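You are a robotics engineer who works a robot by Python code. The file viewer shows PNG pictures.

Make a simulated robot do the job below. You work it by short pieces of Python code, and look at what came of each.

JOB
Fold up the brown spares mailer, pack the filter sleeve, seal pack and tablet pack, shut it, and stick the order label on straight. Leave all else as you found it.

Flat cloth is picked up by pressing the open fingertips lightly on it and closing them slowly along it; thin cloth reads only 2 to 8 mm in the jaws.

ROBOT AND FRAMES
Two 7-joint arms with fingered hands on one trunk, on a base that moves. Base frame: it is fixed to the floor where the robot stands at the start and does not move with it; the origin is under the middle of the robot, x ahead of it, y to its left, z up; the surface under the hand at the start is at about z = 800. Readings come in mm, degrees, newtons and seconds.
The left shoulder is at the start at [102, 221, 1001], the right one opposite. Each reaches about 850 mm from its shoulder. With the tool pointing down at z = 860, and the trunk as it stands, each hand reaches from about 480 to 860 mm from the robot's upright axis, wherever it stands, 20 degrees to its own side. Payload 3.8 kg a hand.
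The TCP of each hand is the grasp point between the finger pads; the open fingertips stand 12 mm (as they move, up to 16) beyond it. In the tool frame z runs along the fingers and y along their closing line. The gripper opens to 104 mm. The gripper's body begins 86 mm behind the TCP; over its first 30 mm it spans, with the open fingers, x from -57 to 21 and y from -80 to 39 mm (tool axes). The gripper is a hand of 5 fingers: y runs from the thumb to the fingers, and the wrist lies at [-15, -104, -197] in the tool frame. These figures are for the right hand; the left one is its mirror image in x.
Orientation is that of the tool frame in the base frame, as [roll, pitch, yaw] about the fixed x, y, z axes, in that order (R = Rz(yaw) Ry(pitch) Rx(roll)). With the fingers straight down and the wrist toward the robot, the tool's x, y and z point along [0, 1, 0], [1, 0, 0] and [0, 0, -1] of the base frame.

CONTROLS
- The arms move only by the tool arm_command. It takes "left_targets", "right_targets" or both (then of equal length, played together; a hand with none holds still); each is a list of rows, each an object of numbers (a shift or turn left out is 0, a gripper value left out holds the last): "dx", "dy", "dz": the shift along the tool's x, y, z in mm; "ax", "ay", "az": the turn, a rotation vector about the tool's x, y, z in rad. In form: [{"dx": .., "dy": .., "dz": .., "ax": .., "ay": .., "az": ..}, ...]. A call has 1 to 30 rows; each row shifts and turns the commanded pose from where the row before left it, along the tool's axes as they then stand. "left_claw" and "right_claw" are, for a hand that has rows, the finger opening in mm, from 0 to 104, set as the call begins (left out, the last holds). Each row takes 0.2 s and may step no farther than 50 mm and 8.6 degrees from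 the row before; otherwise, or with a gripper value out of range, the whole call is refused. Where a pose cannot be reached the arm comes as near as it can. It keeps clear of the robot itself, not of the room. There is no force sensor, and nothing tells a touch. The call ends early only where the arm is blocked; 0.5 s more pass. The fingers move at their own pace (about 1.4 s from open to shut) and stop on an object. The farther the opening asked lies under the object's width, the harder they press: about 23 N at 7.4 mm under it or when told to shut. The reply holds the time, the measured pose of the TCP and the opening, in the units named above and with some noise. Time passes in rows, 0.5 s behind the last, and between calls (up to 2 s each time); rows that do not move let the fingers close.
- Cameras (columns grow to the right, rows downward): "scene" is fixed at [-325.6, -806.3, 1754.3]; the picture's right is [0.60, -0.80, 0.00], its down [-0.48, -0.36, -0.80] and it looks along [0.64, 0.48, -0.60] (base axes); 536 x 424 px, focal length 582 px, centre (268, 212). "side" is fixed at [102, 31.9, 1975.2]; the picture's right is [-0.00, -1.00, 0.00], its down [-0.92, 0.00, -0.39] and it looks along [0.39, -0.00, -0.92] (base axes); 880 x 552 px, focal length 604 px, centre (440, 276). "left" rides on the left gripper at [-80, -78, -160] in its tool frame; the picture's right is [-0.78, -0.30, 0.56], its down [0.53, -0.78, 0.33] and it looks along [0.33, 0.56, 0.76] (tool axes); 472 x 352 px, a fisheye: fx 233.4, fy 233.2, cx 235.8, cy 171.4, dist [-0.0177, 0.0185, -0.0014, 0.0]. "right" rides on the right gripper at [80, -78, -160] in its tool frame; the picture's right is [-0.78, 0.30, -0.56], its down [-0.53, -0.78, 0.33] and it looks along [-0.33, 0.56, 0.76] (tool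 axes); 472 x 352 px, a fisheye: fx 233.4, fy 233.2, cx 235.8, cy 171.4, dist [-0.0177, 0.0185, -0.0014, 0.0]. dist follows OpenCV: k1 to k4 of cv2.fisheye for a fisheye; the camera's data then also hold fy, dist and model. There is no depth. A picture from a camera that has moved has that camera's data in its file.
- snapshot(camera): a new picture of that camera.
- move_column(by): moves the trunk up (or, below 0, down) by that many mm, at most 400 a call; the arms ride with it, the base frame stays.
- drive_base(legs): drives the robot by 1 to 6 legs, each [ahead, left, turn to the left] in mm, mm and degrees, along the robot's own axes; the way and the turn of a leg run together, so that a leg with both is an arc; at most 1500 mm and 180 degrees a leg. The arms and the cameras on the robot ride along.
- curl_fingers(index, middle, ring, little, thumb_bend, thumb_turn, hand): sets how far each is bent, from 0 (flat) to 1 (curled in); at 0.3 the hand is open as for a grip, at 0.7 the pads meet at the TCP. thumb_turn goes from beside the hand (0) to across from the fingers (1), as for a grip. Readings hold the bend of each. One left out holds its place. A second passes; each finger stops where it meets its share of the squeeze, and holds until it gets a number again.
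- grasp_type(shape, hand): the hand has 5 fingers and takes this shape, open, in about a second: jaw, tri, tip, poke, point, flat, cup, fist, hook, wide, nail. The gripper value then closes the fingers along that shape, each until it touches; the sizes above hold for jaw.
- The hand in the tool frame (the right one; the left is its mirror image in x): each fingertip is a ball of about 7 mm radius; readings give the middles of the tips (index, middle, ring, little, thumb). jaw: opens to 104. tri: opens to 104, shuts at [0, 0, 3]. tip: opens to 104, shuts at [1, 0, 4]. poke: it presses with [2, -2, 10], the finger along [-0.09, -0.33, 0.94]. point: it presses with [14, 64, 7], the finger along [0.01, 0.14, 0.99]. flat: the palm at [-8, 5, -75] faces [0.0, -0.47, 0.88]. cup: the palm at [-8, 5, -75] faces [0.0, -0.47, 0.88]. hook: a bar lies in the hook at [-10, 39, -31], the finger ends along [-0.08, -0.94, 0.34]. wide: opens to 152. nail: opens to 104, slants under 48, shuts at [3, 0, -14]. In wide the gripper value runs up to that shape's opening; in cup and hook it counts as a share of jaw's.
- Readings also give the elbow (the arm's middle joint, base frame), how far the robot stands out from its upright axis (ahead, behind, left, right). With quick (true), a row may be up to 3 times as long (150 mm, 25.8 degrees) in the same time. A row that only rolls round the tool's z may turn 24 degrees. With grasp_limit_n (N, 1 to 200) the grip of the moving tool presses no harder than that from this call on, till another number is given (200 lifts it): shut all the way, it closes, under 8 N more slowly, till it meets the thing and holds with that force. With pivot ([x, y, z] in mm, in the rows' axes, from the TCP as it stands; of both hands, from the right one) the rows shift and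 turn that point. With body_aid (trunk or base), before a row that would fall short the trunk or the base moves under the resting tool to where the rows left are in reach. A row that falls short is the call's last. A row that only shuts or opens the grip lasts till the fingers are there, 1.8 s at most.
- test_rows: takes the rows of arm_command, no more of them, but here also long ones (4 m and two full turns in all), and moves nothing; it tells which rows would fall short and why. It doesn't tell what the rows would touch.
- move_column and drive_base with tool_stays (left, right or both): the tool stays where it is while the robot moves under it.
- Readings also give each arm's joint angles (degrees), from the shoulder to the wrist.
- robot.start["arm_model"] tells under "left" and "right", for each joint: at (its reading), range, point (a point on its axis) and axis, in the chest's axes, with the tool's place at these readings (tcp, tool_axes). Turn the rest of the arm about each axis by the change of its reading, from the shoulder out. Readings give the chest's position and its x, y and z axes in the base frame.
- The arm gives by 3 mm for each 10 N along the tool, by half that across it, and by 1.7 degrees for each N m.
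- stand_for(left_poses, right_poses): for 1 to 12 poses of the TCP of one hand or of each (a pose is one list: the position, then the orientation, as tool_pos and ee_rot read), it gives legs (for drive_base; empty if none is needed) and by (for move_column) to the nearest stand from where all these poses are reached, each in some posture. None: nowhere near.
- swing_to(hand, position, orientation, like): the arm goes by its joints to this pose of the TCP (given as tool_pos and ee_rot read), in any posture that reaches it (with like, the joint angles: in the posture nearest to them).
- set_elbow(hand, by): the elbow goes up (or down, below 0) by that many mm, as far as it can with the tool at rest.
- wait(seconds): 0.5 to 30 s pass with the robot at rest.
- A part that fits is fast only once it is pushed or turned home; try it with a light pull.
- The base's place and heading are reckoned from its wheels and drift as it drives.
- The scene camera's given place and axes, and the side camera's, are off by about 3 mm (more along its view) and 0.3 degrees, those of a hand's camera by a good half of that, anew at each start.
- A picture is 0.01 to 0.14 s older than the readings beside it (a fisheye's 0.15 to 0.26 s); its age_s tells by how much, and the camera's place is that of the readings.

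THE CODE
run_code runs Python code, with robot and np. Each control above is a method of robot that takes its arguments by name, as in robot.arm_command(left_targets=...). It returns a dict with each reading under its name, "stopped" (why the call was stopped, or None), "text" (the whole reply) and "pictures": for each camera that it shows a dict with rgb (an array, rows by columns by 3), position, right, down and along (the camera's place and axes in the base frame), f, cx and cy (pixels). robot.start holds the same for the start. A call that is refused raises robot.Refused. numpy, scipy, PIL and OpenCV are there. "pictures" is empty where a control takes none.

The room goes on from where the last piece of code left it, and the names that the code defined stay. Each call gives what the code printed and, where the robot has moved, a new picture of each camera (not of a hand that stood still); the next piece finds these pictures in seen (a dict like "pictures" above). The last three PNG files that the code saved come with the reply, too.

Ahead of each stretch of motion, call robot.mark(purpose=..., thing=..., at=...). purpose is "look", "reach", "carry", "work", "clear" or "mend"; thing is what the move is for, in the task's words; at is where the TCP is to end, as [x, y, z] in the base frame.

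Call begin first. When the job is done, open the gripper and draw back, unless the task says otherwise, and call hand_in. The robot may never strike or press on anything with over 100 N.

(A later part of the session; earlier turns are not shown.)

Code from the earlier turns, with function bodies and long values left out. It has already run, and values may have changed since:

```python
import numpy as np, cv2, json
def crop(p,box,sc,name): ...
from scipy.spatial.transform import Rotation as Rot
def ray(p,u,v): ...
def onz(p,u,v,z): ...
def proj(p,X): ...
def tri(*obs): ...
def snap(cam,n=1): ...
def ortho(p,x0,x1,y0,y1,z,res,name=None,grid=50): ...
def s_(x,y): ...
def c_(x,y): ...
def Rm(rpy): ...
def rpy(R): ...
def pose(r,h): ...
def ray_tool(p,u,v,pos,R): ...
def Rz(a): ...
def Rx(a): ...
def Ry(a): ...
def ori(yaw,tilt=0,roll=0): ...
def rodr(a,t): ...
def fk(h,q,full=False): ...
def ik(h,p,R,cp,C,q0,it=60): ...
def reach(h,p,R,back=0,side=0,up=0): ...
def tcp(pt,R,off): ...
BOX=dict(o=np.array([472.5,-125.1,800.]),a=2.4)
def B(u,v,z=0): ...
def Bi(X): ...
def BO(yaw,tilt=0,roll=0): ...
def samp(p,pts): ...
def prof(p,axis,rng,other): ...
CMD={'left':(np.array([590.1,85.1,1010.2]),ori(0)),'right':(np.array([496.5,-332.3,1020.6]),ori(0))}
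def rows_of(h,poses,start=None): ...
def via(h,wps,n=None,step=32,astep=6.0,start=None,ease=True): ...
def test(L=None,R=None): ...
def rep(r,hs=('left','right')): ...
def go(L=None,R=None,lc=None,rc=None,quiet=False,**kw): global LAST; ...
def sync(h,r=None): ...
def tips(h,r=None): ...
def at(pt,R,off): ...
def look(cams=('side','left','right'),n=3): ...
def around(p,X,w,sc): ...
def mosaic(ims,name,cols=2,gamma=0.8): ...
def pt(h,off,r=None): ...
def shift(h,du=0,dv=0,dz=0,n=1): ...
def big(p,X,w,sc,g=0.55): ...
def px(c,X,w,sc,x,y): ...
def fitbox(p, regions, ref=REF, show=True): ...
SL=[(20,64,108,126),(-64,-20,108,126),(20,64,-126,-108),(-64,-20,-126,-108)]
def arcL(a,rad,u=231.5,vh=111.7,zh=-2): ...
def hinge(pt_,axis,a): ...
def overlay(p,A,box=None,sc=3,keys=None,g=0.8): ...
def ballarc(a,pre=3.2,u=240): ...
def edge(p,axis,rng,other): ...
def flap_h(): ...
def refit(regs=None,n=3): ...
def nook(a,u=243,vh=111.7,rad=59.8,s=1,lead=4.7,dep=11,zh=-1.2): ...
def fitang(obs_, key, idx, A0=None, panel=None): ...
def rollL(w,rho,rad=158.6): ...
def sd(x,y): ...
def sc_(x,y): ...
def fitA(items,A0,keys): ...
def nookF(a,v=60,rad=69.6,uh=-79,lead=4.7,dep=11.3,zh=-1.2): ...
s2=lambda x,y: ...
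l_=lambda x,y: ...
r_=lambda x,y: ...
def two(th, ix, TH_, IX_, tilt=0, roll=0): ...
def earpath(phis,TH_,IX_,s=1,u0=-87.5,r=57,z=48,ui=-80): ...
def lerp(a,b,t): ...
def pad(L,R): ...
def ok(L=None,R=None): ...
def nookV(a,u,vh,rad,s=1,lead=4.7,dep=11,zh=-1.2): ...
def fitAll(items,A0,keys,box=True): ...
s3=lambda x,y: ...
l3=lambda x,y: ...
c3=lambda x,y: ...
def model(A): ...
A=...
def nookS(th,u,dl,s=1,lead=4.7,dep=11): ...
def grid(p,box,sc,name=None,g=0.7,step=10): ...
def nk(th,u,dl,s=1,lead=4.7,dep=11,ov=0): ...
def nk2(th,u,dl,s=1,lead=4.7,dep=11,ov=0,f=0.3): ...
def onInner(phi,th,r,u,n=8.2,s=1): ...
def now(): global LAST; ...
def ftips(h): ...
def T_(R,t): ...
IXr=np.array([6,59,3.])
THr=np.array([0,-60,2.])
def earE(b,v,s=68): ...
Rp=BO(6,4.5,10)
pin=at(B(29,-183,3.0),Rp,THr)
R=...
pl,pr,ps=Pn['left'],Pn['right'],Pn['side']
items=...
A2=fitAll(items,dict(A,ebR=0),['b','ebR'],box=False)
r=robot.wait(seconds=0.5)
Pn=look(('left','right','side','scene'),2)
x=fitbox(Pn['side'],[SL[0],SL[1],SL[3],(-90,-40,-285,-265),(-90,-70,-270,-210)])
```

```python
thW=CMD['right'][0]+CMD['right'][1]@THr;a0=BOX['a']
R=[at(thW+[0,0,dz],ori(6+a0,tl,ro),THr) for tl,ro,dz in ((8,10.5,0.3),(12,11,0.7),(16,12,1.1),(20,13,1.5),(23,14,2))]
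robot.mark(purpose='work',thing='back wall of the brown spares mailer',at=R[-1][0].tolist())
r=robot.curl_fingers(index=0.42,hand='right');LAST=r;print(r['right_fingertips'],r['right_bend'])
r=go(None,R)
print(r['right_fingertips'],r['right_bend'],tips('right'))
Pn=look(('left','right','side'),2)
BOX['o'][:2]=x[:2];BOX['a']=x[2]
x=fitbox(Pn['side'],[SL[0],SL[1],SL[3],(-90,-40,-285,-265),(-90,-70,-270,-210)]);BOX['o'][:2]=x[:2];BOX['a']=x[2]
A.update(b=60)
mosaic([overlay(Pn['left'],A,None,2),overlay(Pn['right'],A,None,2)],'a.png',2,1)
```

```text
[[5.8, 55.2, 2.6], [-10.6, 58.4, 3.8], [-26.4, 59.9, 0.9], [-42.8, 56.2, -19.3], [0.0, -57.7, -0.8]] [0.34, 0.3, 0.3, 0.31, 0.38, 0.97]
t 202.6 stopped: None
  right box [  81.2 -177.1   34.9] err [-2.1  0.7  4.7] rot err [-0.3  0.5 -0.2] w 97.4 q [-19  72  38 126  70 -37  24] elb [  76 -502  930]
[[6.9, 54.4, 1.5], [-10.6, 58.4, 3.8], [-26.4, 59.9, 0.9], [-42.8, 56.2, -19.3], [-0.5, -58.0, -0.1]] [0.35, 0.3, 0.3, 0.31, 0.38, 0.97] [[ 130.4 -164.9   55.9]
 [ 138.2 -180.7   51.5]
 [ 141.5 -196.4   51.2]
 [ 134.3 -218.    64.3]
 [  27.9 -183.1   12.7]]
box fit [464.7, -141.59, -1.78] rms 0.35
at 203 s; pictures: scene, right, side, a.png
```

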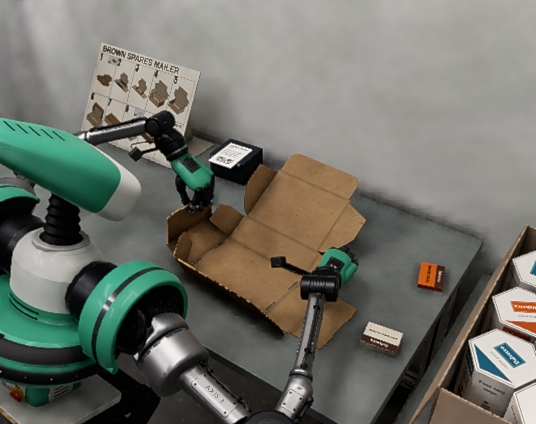

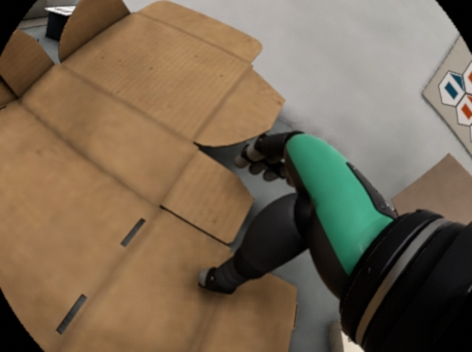

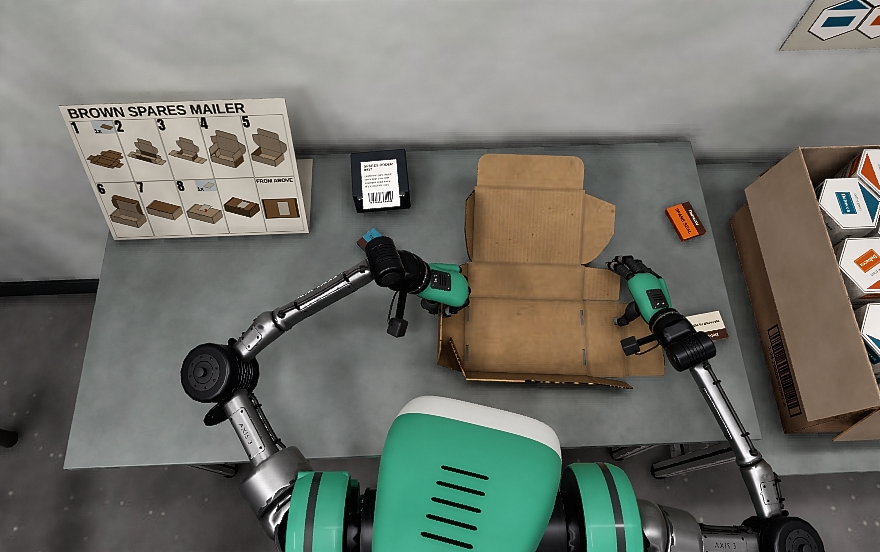

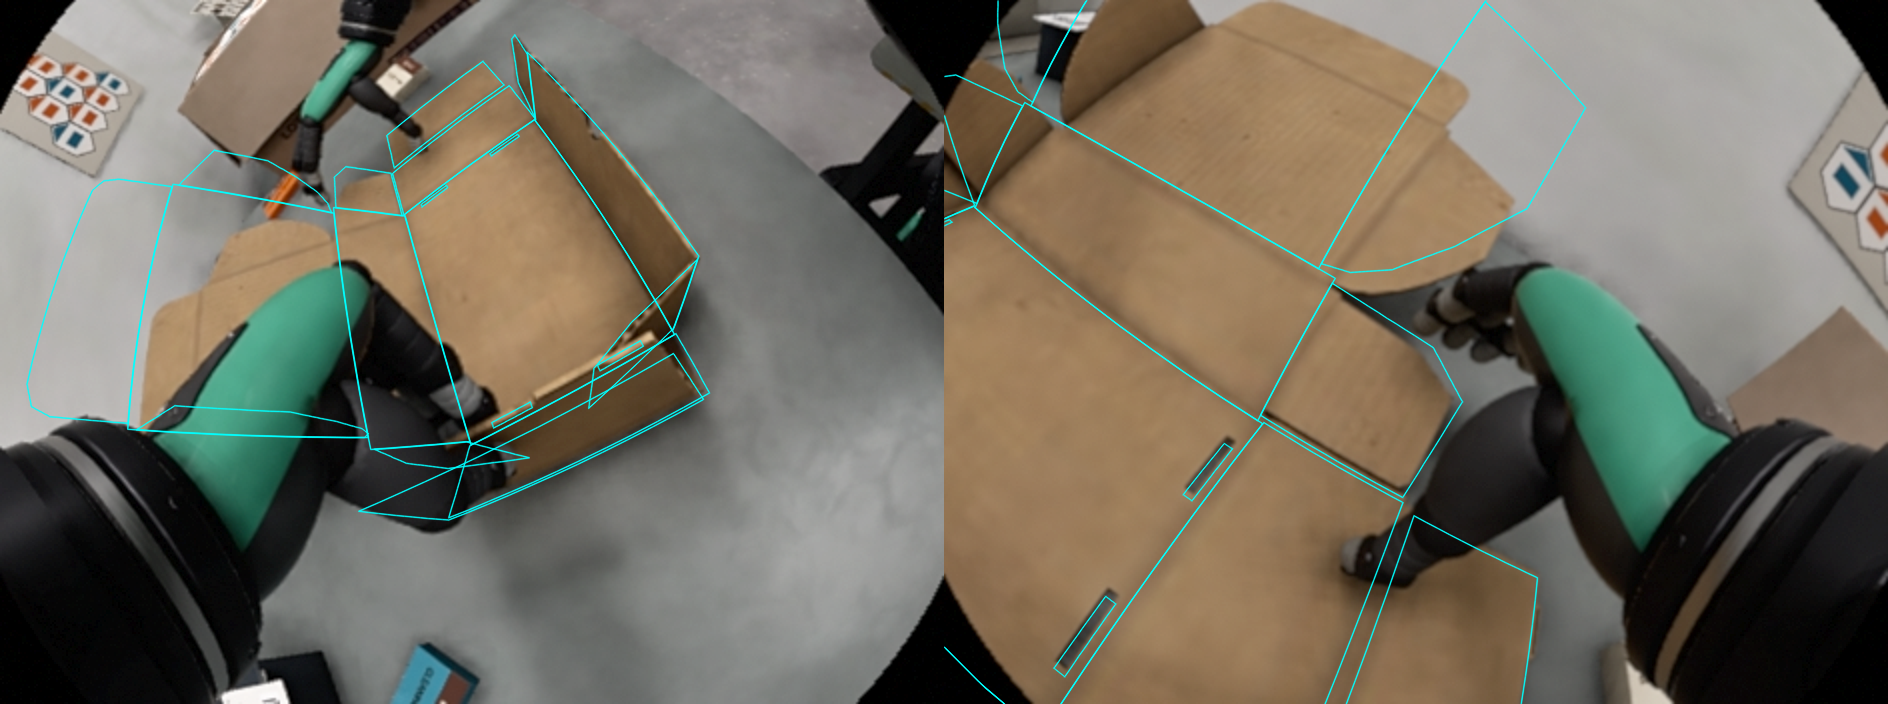

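```python
A.update(b=31)
print(tips('right')[[0,4]])
Rp=BO(5,4,14)
pin=at(B(64,-184,5.5),Rp,THr)
print(Bi(pin[0]+Rp@IXr),Bi(pin[0]+Rp@np.array([6,7,4.])))
def rotv(P,c,deg):
    # turn a pose about the box's v axis through c (box frame); positive lifts the +u side
    ax=Rz(BOX['a'])@np.array([0,-1,0.]);Q=rodr(ax,np.radians(deg));cw=B(*c);return (cw+Q@(P[0]-cw),Q@P[1])
piv=(57,-184,-4.5)
R0_=via('right',[at(B(38,-186,19),BO(6,18,14),THr),at(B(60,-186,18),BO(5,9,14),THr),at(B(64,-184,12),Rp,THr)],n=5)+[pin]
R1=[rotv(pin,piv,d) for d in (4,10,17,24,30,34)]
print([Bi(p+R_@IXr).round(0).tolist() for p,R_ in R0_])
print([Bi(p+R_@np.array([6,7,4.])).round(0).tolist() for p,R_ in R1],[Bi(p+R_@THr).round(0).tolist() for p,R_ in R1])
print(Bi(R1[-1][0]+R1[-1][1]@np.array([-15,-104,-197.])),Bi(R1[-1][0]+R1[-1][1]@np.array([80,-78,-160.])))
print(ok(None,R0_+R1))
cp=np.array(LAST['chest position']);C=np.array(LAST['chest axes']).T
q=np.array(LAST['right_joint angles'])
for p,R_ in (R0_+R1)[::2]+R1[-1:]:
    q,e,m,el=ik('right',p,R_,cp,C,q,12);print(q.round(0),round(e,1),round(m),el.round(0))
```

```text
[[ 136.6 -164.8   55.9]
 [  34.6 -185.    12.7]]
[ 181.7 -167.6   14.3] [ 130.1 -171.9    9.7]
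[[146.0, -167.0, 56.0], [154.0, -169.0, 54.0], [172.0, -170.0, 42.0], [179.0, -169.0, 31.0], [182.0, -168.0, 21.0], [182.0, -168.0, 14.0]]
[[129.0, -172.0, 15.0], [126.0, -172.0, 22.0], [123.0, -172.0, 30.0], [118.0, -172.0, 38.0], [113.0, -172.0, 44.0], [110.0, -172.0, 48.0]] [[63.0, -184.0, 6.0], [62.0, -184.0, 7.0], [61.0, -184.0, 7.0], [59.0, -184.0, 7.0], [58.0, -184.0, 8.0], [57.0, -184.0, 8.0]]
[ -89.4 -251.4  133.1] [ -68.3 -148.4  133.9]
True
[-18.  75.  38. 124.  71. -39.  26.] 0.0 20 [  84. -508.  942.]
[-16.  90.  33. 116.  81. -40.  30.] 0.0 28 [ 131. -513. 1004.]
[-18. 101.  31. 110.  90. -39.  30.] 0.0 34 [ 163. -505. 1043.]
[-17.  97.  30. 113.  83. -37.  32.] 0.0 31 [ 150. -510. 1028.]
[-13.  82.  30. 121.  65. -34.  34.] 0.0 23 [ 107. -513.  966.]
[-15.  68.  31. 127.  51. -28.  32.] 0.0 17 [  67. -498.  908.]
[-16.  64.  31. 129.  47. -25.  31.] 0.0 15 [  56. -490.  893.]
at 203 s; pictures: scene, side
```

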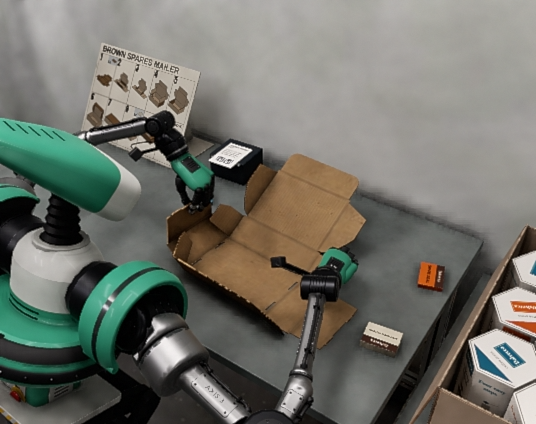

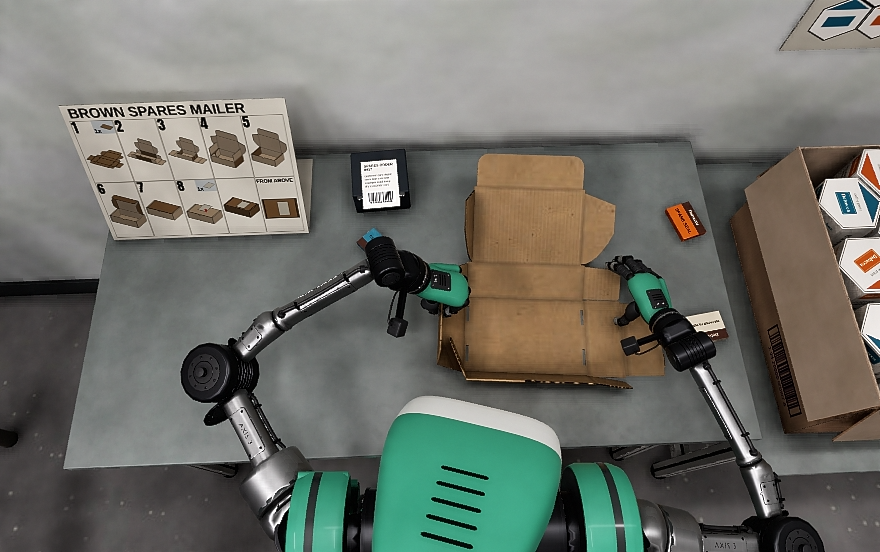

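```python
robot.mark(purpose='mend',thing='back wall of the brown spares mailer (right ear)',at=pin[0].tolist())
r=go(None,R0_)
r=robot.curl_fingers(index=0.7,hand='right');LAST=r;print(r['right_fingertips'],r['right_bend'],tips('right'))
Pn=look(('left','right'),2)
print(ftips('right'))
mosaic([overlay(Pn['left'],A,(110,20,290,180),5,keys=['ebR','base','slot']),overlay(Pn['right'],A,(140,100,340,290),4.3,keys=['ebR','base','slot'])],'a.png',2,1)
```

```text
t 204.3 stopped: None
  right box [ 123.1 -180.    16.5] err [-0.5 -0.7  4.9] rot err [0.  0.3 0.2] w 96.2 q [-19 100  33 110  90 -39  29] elb [ 162 -506 1042]
[[7.7, 31.9, 6.8], [-10.6, 58.4, 3.8], [-26.4, 59.9, 0.9], [-42.8, 56.2, -19.3], [-0.7, -57.2, -0.7]] [0.48, 0.3, 0.3, 0.31, 0.38, 0.98] [[ 156.2 -167.2   13.6]
 [ 184.3 -183.3   13.8]
 [ 187.3 -199.1   12.8]
 [ 184.4 -220.3   28.2]
 [  68.2 -185.    13.1]]
[[ 153.6 -167.7   10. ]
 [ 184.1 -183.8   10. ]
 [ 185.6 -199.7    9. ]
 [ 183.3 -220.8   24. ]
 [  66.1 -185.4    8. ]]
at 206 s; pictures: scene, right, side, a.png
```

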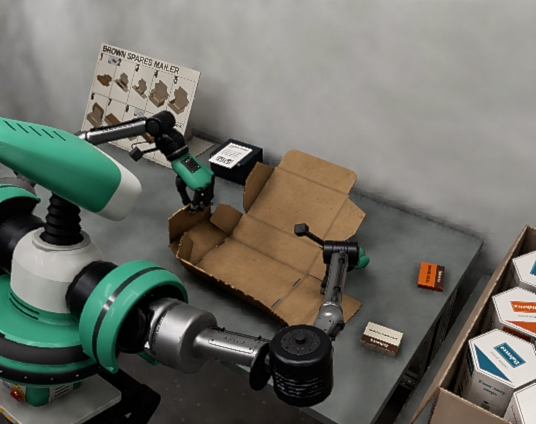

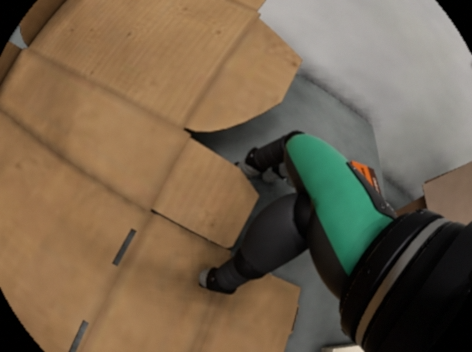

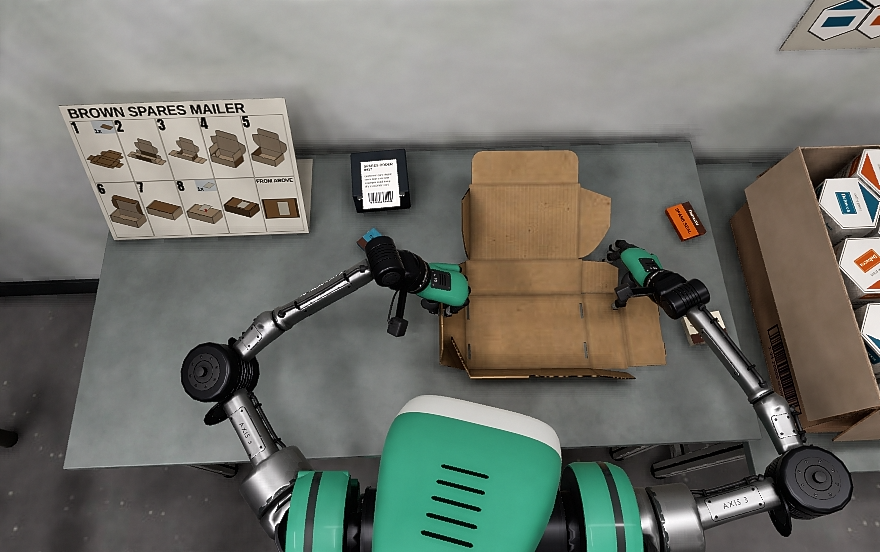

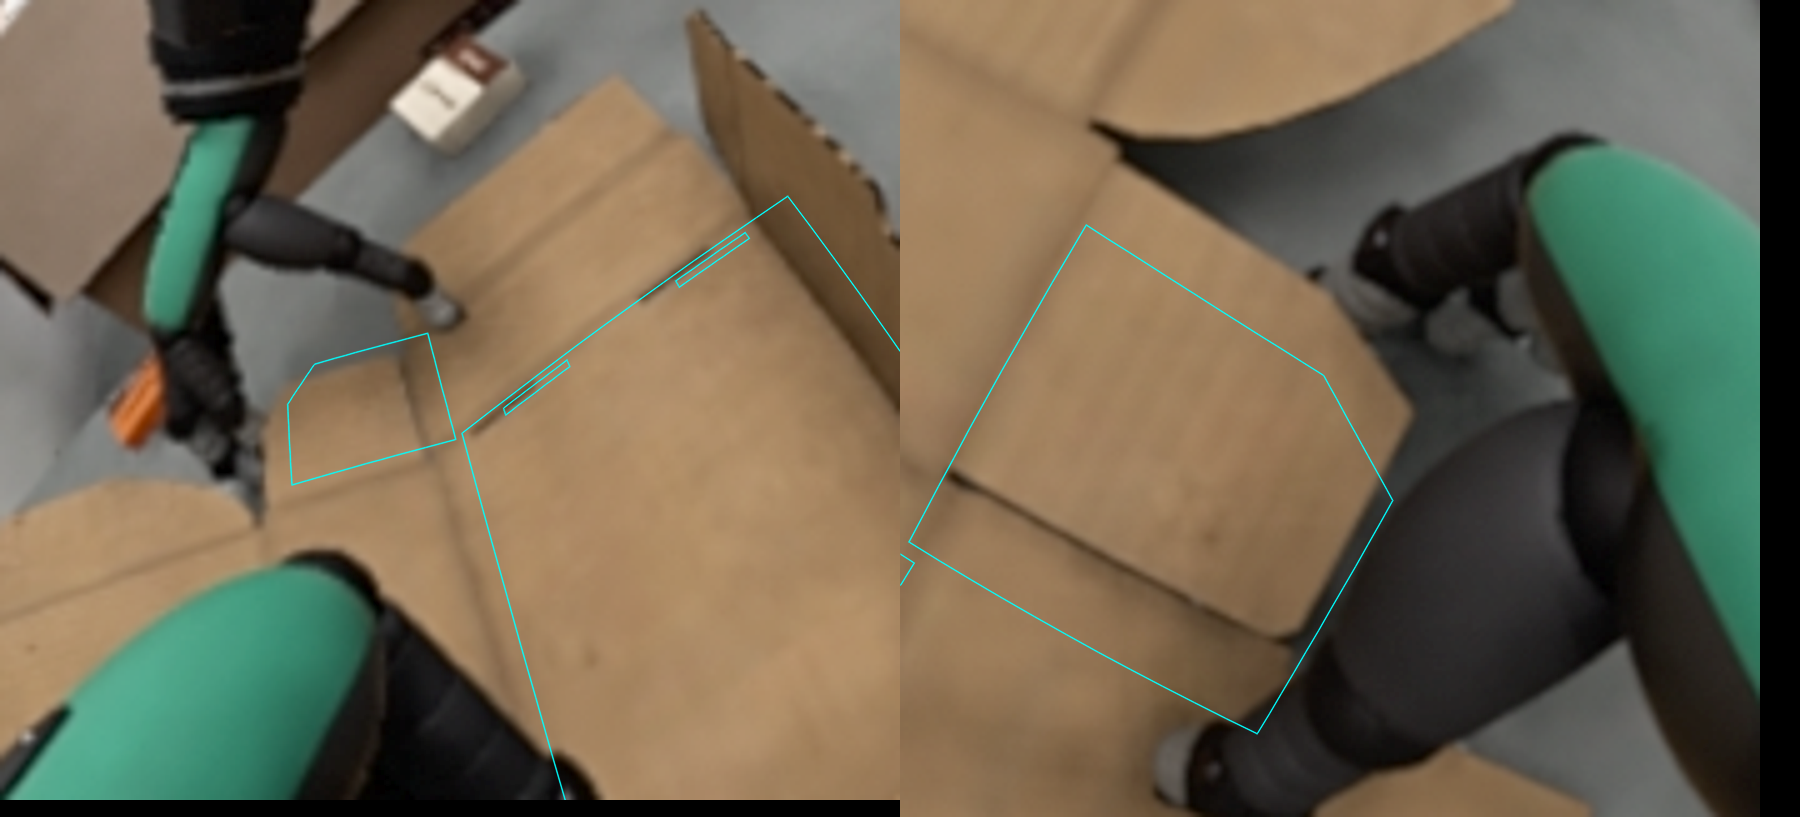

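```python
Pn=look(('left','right','side'),3)
BOX['o']=np.array([473.,-146,800]);BOX['a']=1.8
x=fitbox(Pn['side'],[SL[0],SL[1],SL[2],SL[3],(-90,-40,-285,-265),(-90,-70,-270,-210)]);BOX['o'][:2]=x[:2];BOX['a']=x[2]
pl,pr=Pn['left'],Pn['right']
items=[((pr,140+(1121-900)/4.3,100+157/4.3),'ebR',4),((pr,140+(1413-900)/4.3,100+410/4.3),'ebR',2),((pl,110+283/5,20+385/5),'ebR',2)]
A2=fitAll(items,dict(A,ebR=0),['b','ebR'],box=False);A['b']=A2['b']
print(model(A2)['ebR'].round(1),ftips('right'),tips('right'))
mosaic([overlay(pl,A2,(125,60,205,140),10,keys=['ebR']),overlay(pr,A2,(200,120,290,210),9,keys=['ebR'])],'a.png',2,0.8)
```

```text
box fit [472.33, -144.42, 1.37] rms 0.4
{'o': array([ 472.3, -144.4,  800. ]), 'a': np.float64(1.3678376646442971)} {'dL': 76, 'b': 31.9, 'l': 7, 'f': 66, 'efL': 68, 'efR': -8, 'ebL': 58, 'iL': 50, 'sL': 42, 'ebR': 4.9} res [-5.3  1.1 -1.   1.3 -0.1 -0.4]
[[  81.5 -120.3    1.6]
 [  78.2 -194.7    7. ]
 [ 122.3 -194.7   34.5]
 [ 135.2 -171.8   40.2]
 [ 139.3 -120.3   37.5]] [[ 136.6 -172.9   10. ]
 [ 166.2 -190.6   10. ]
 [ 166.8 -206.6    9. ]
 [ 163.3 -227.5   24. ]
 [  48.3 -185.8    8. ]] [[ 139.3 -172.5   13.6]
 [ 166.4 -190.1   13.8]
 [ 168.5 -206.1   12.8]
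 [ 164.5 -227.    28.2]
 [  50.4 -185.4   13.1]]
at 206 s; pictures: scene, side, a.png
```

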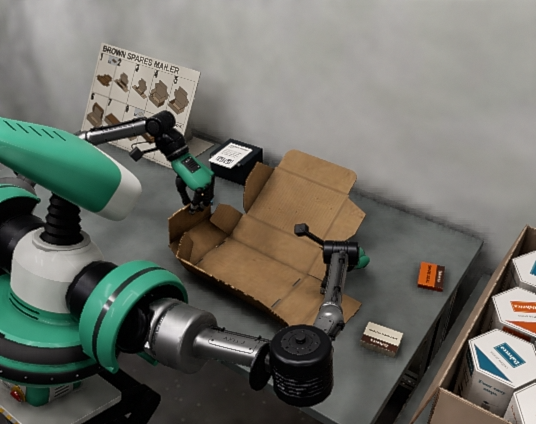

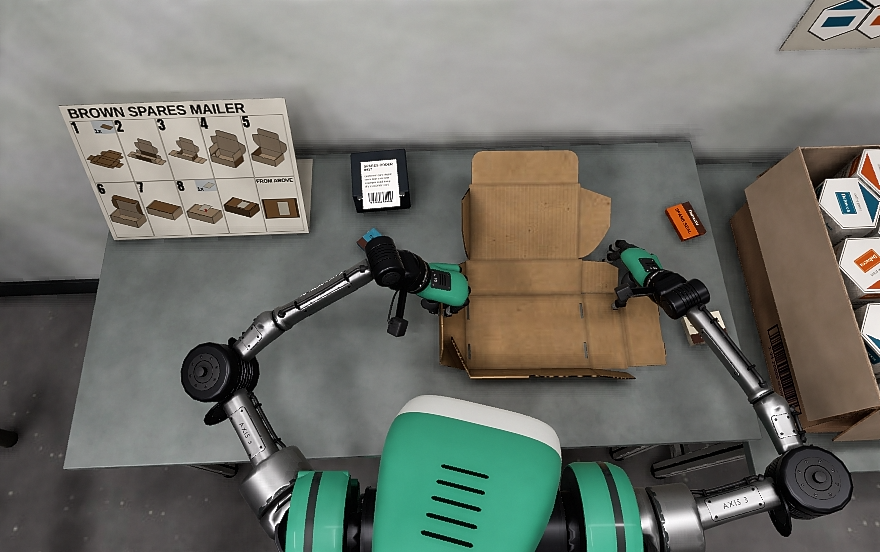

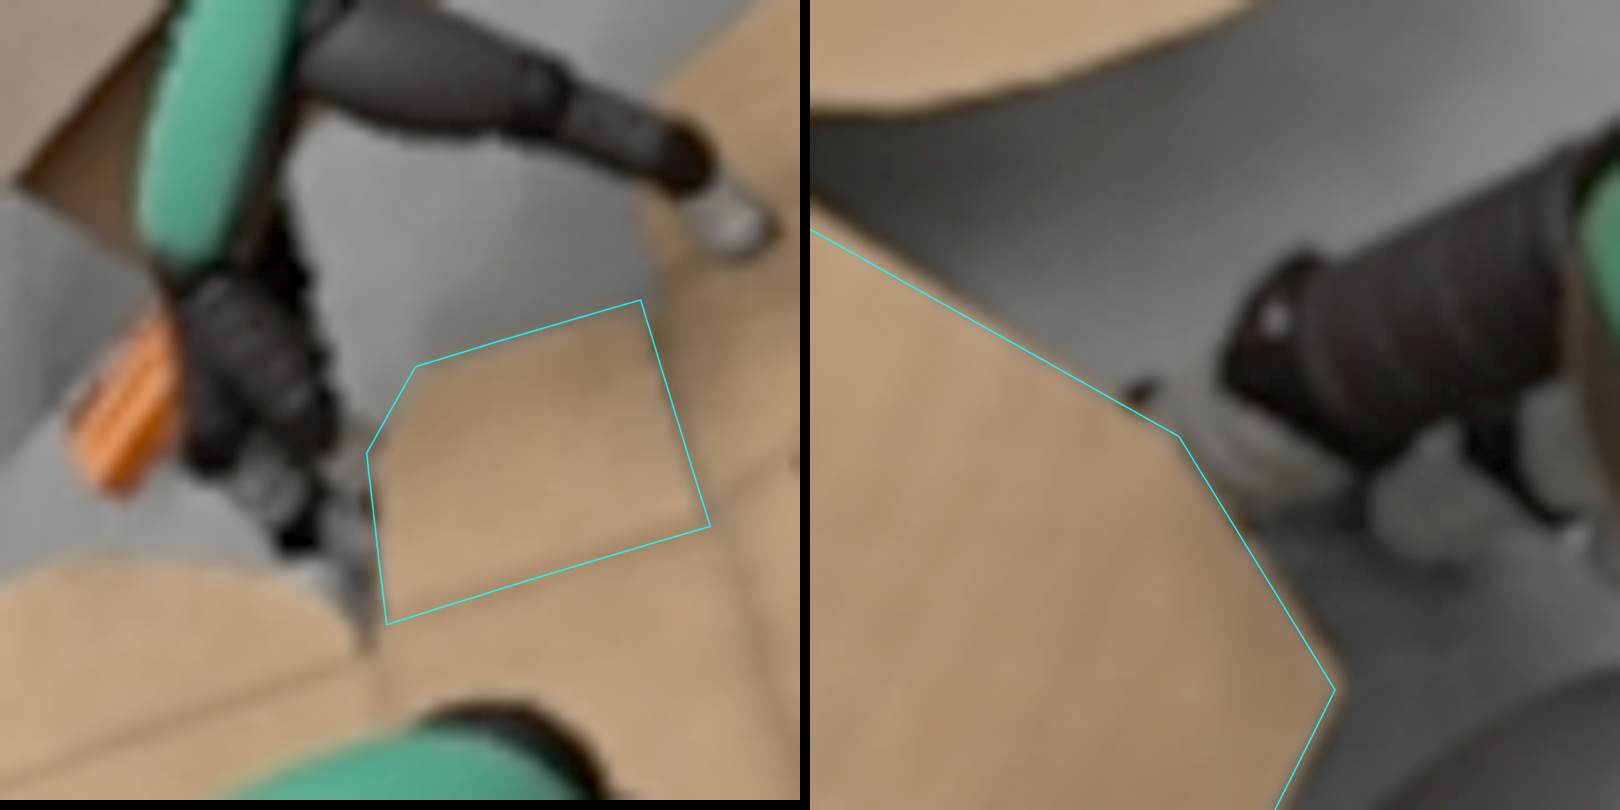

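```python
pin=CMD['right'];th=Bi(pin[0]+pin[1]@THr);print(th)
piv=(th[0]-7,th[1],-4.5)
R=[rotv(pin,piv,d) for d in (3,6.5,9.5)]
robot.mark(purpose='work',thing='back wall of the brown spares mailer',at=R[-1][0].tolist())
r=go(None,R);print(r['right_fingertips'][0],tips('right')[[0,4]])
r=robot.curl_fingers(index=0.66,hand='right');LAST=r;print(r['right_fingertips'],r['right_bend'],tips('right')[[0,4]])
Pn=look(('left','right'),2)
print(ftips('right')[[0,4]])
A['b']=48
mosaic([overlay(Pn['left'],A,(60,0,290,200),4,keys=['ebR','base','slot','dR']),overlay(Pn['right'],A,(120,80,340,290),4,keys=['ebR','base','slot','dR'])],'a.png',2,1)
```

```text
[  46.2 -184.2    5.5]
t 206.8 stopped: None
  right box [ 102.3 -183.    25.2] err [-0.  -0.2  2.8] rot err [-0.   0.3 -0.1] w 69.7 q [-16  90  32 116  77 -37  32] elb [ 133 -513  999]
[7.7, 27.0, 7.6] [[ 129.6 -172.8   26. ]
 [  46.1 -185.6   11. ]]
[[5.8, 24.9, 7.3], [-10.6, 58.4, 3.8], [-26.4, 59.9, 0.9], [-42.8, 56.2, -19.3], [-1.0, -58.0, 0.7]] [0.54, 0.3, 0.3, 0.31, 0.38, 0.98] [[ 127.5 -174.5   25.4]
 [  46.1 -185.6   10.9]]
[[ 127.5 -174.7   24. ]
 [  47.3 -185.8    9. ]]
at 208 s; pictures: scene, right, side, a.png
```

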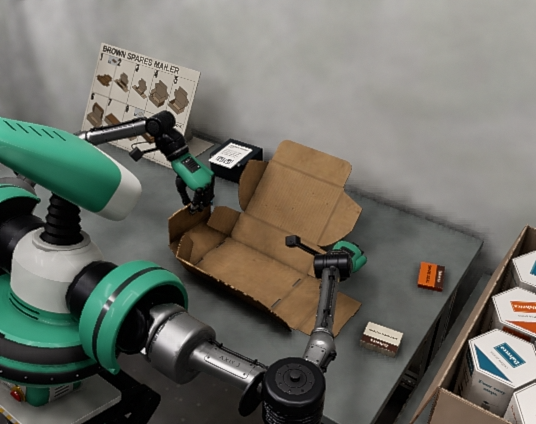

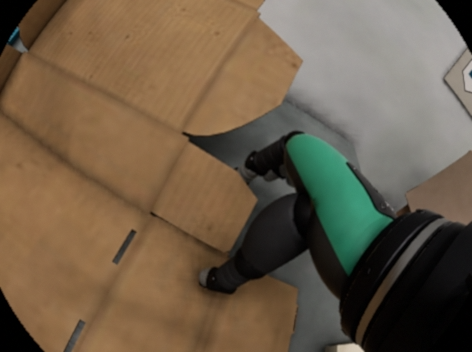

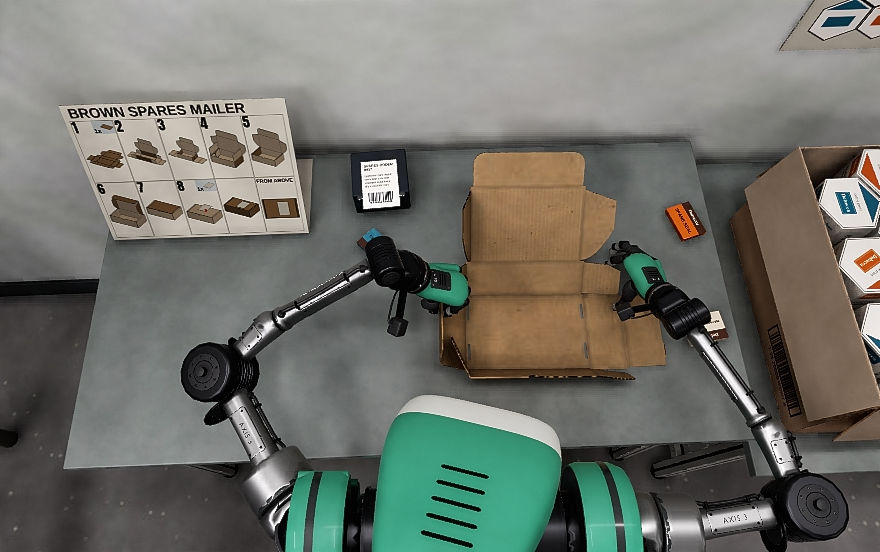

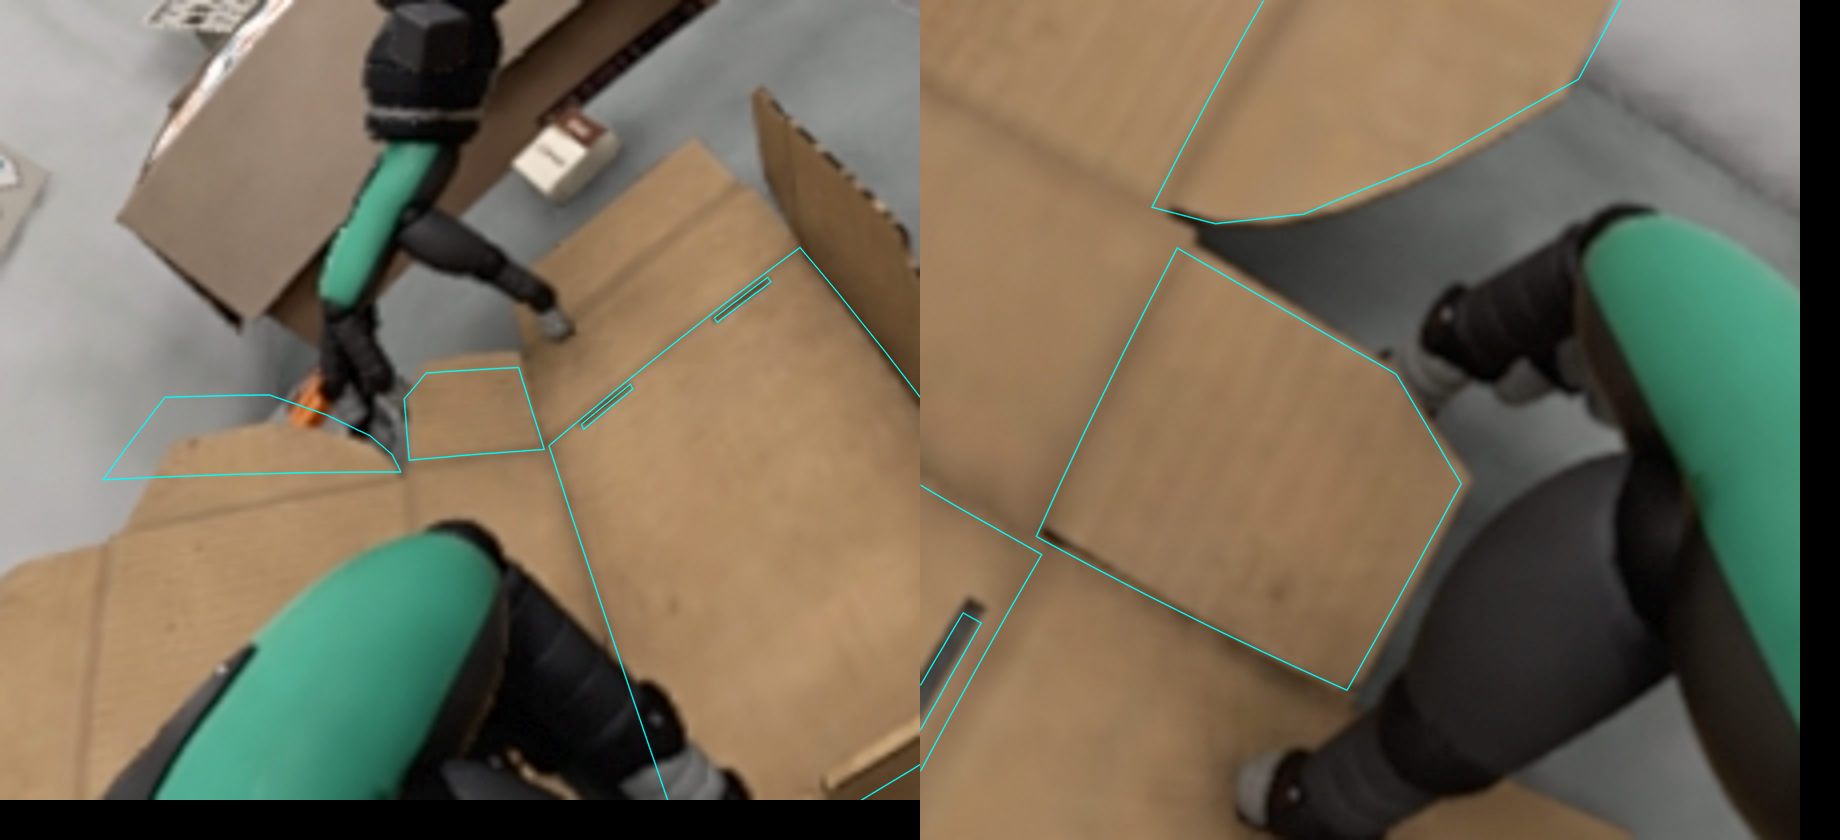

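```python
def dn(P,dz): return (P[0]+[0,0,-dz],P[1])
R=[dn(rotv(pin,piv,d),z) for d,z in ((13,1),(17,2),(21,2.5))]
r=go(None,R);print(r['right_fingertips'][0],r['right_bend'],tips('right')[[0,4]])
Pn=look(('left','right','side'),3)
print(ftips('right')[[0,4]])
A['b']=54
mosaic([overlay(Pn['left'],A,(60,0,290,200),4,keys=['ebR','base','slot','dR']),overlay(Pn['right'],A,(120,80,340,290),4,keys=['ebR','base','slot','dR'])],'a.png',2,1)
overlay(Pn['side'],A,(420,140,700,400),3.5).save('b.png')
```

```text
t 209.3 stopped: None
  right box [  96.  -182.1   37. ] err [0.2 0.7 5. ] rot err [-0.3  0.7 -0.1] w 65.5 q [-16  78  33 123  63 -33  33] elb [  96 -510  954]
[6.0, 24.1, 6.1] [0.55, 0.3, 0.3, 0.31, 0.38, 0.98] [[ 119.5 -174.1   42.7]
 [  45.2 -184.8   13. ]]
[[ 118.5 -175.5   38. ]
 [  45.3 -185.7    8. ]]
at 209 s; pictures: scene, right, side, a.png, b.png
```

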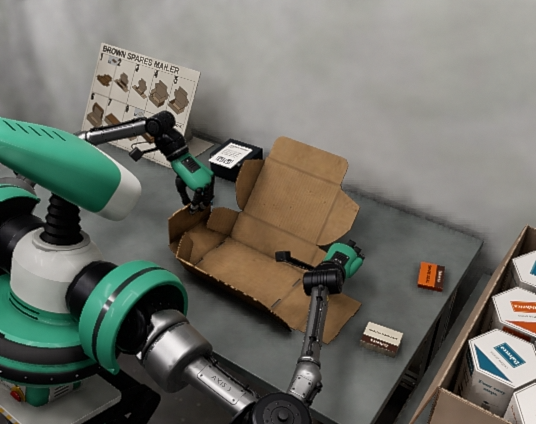

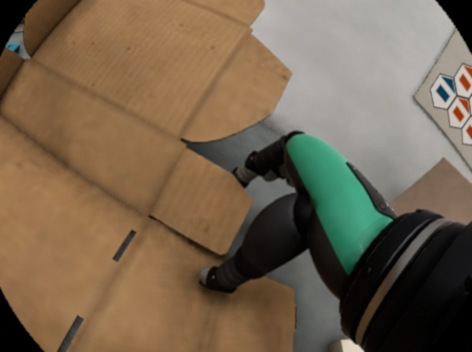

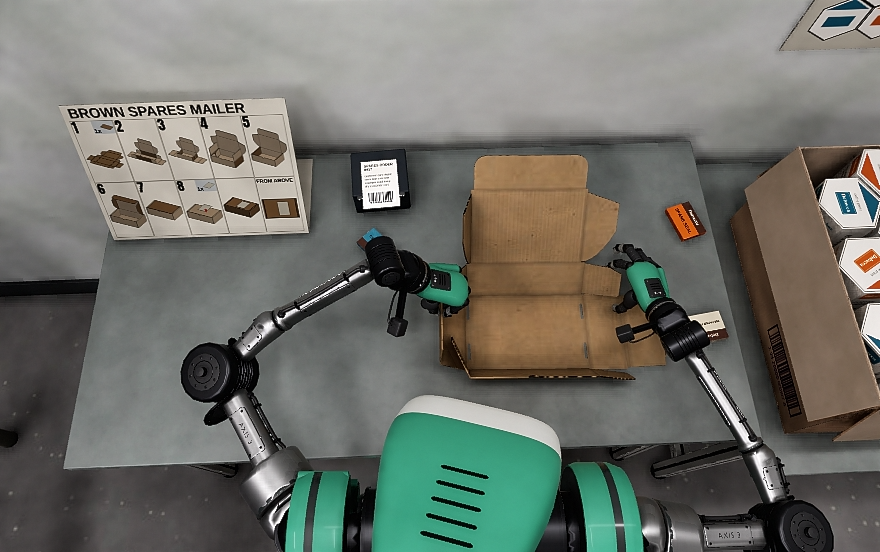

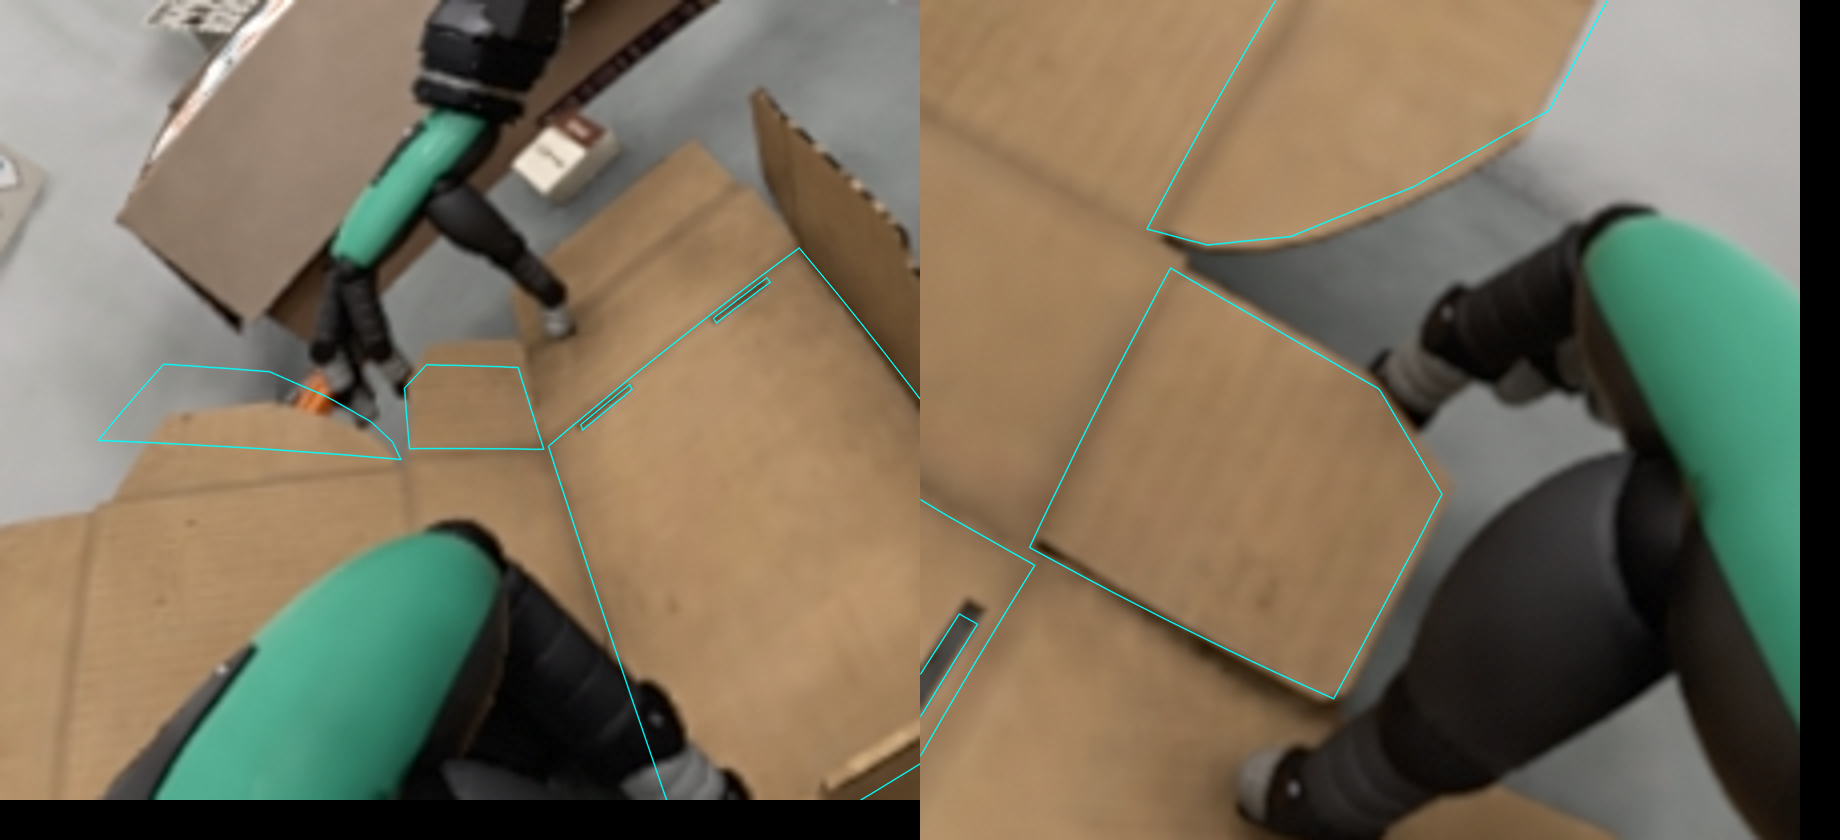

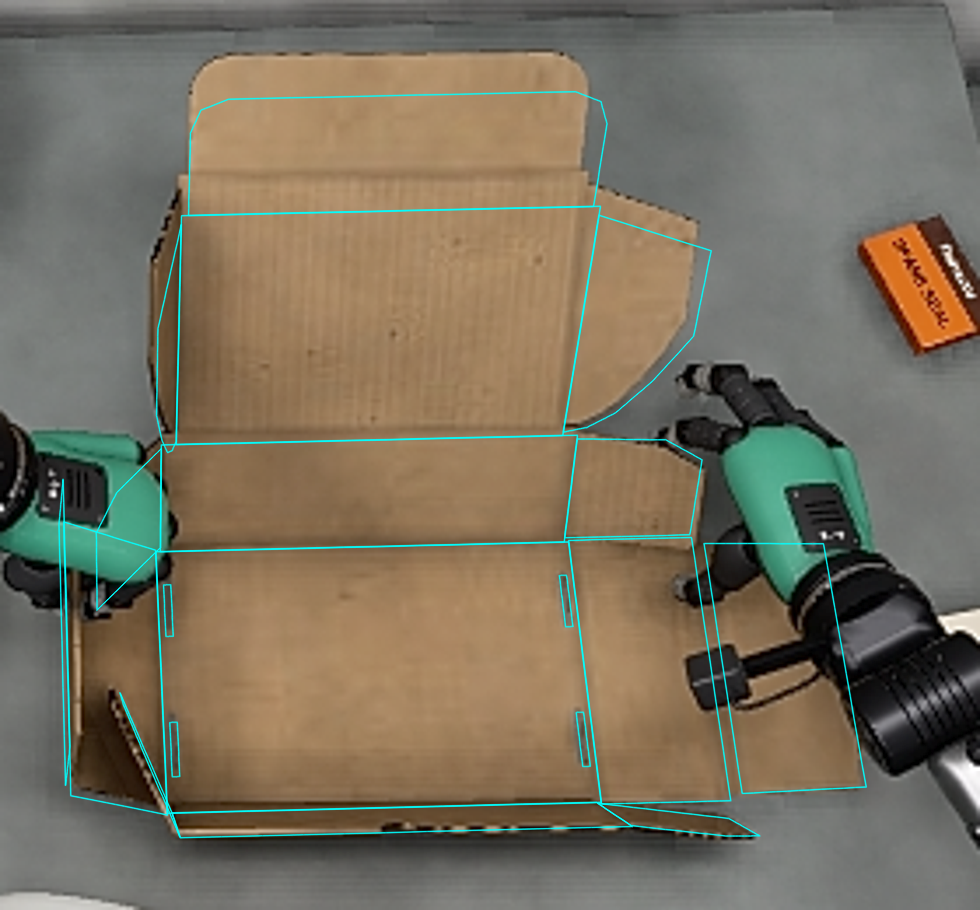

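```python
IXt=np.array([6,24.1,6.1]);THt=np.array([-1,-58,0.5])
def span(Tb,Ib,rho,TH_=None,IX_=None):
    # pose with the thumb ball at Tb, the index ball toward Ib (box frame), the hand leaning rho deg to its right about that line
    TH_=THt if TH_ is None else TH_;IX_=IXt if IX_ is None else IX_
    d=B(*Ib)-B(*Tb);y=d/np.linalg.norm(d);a=np.cross(y,[0,0,1.]);a/=np.linalg.norm(a);b=np.cross(a,y)
    z=-(np.cos(np.radians(rho))*b+np.sin(np.radians(rho))*a);Wm=np.c_[np.cross(y,z),y,z]
    e=IX_-TH_;e=e/np.linalg.norm(e);zt=np.array([0,0,1.])-e*e[2];zt/=np.linalg.norm(zt);Tm=np.c_[np.cross(e,zt),e,zt]
    return at(B(*Tb),Wm@Tm.T,TH_)
Tc=Bi(CMD['right'][0]+CMD['right'][1]@THt);Ic=Bi(CMD['right'][0]+CMD['right'][1]@IXt);print(Tc,Ic)
for rho in (12,14,16):
    P_=span(Tc,Ic,rho);print(rho,np.degrees(Rot.from_matrix(P_[1].T@CMD['right'][1]).magnitude()))
Wp=[((45,-185,7.5),(117,-163,37),21),((45,-185.5,6.5),(113,-152,37),27),((45,-186,5.5),(108,-142,38),33),((45,-186.5,4.5),(98,-133,42),39),((45,-187,4),(87,-127,45),45)]
Ps=[span(*w) for w in Wp]
for p,R_ in Ps: print([Bi(p+R_@np.array(o)).round(0).tolist() for o in (IXt,(6,46,-27),(8,18,-66),(-26,60,1),(-15,-104,-197))])
R=via('right',Ps);print(len(R),ok(None,R))
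q=np.array(LAST['right_joint angles'])
for p,R_ in R[::2]+R[-1:]:
    q,e,m,el=ik('right',p,R_,cp,C,q,12);print(q.round(0),round(e,1),round(m),el.round(0))
```

```text
[  43.5 -185.5    6.8] [ 119.2 -174.7   38. ]
12 1.3330947202534746
14 3.333094720253479
16 5.333094720253474
[[119.0, -163.0, 38.0], [129.0, -174.0, 74.0], [92.0, -195.0, 97.0], [160.0, -187.0, 44.0], [-48.0, -296.0, 151.0]]
[[114.0, -152.0, 37.0], [128.0, -164.0, 72.0], [96.0, -194.0, 93.0], [159.0, -168.0, 41.0], [-19.0, -325.0, 140.0]]
[[107.0, -142.0, 38.0], [125.0, -155.0, 71.0], [101.0, -192.0, 90.0], [155.0, -150.0, 39.0], [15.0, -346.0, 127.0]]
[[97.0, -134.0, 41.0], [118.0, -146.0, 73.0], [103.0, -189.0, 88.0], [145.0, -130.0, 41.0], [54.0, -362.0, 107.0]]
[[86.0, -128.0, 44.0], [111.0, -138.0, 74.0], [106.0, -185.0, 85.0], [133.0, -114.0, 43.0], [97.0, -365.0, 88.0]]
14 True
[-17.  79.  33. 120.  71. -29.  26.] 0.0 24 [  95. -511.  954.]
[-18.  81.  32. 115.  97. -26.   4.] 0.0 29 [ 103. -513.  965.]
[-10.  87.  22. 106. 134. -29. -28.] 0.0 30 [ 123. -514.  987.]
[-32.  98.  36.  95. 164. -41. -56.] 15.2 0 [ 160. -508. 1021.]
[-65. 103.  68.  83. 164. -58. -60.] 34.9 0 [ 194. -500. 1002.]
[-66. 110.  74.  72. 164. -72. -63.] 50.5 0 [ 226. -486. 1006.]
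[-66. 115.  76.  64. 164. -82. -63.] 68.8 0 [ 251. -473. 1009.]
[-66. 118.  77.  60. 164. -86. -64.] 77.2 0 [ 261. -467. 1011.]
at 209 s; pictures: scene, side
```

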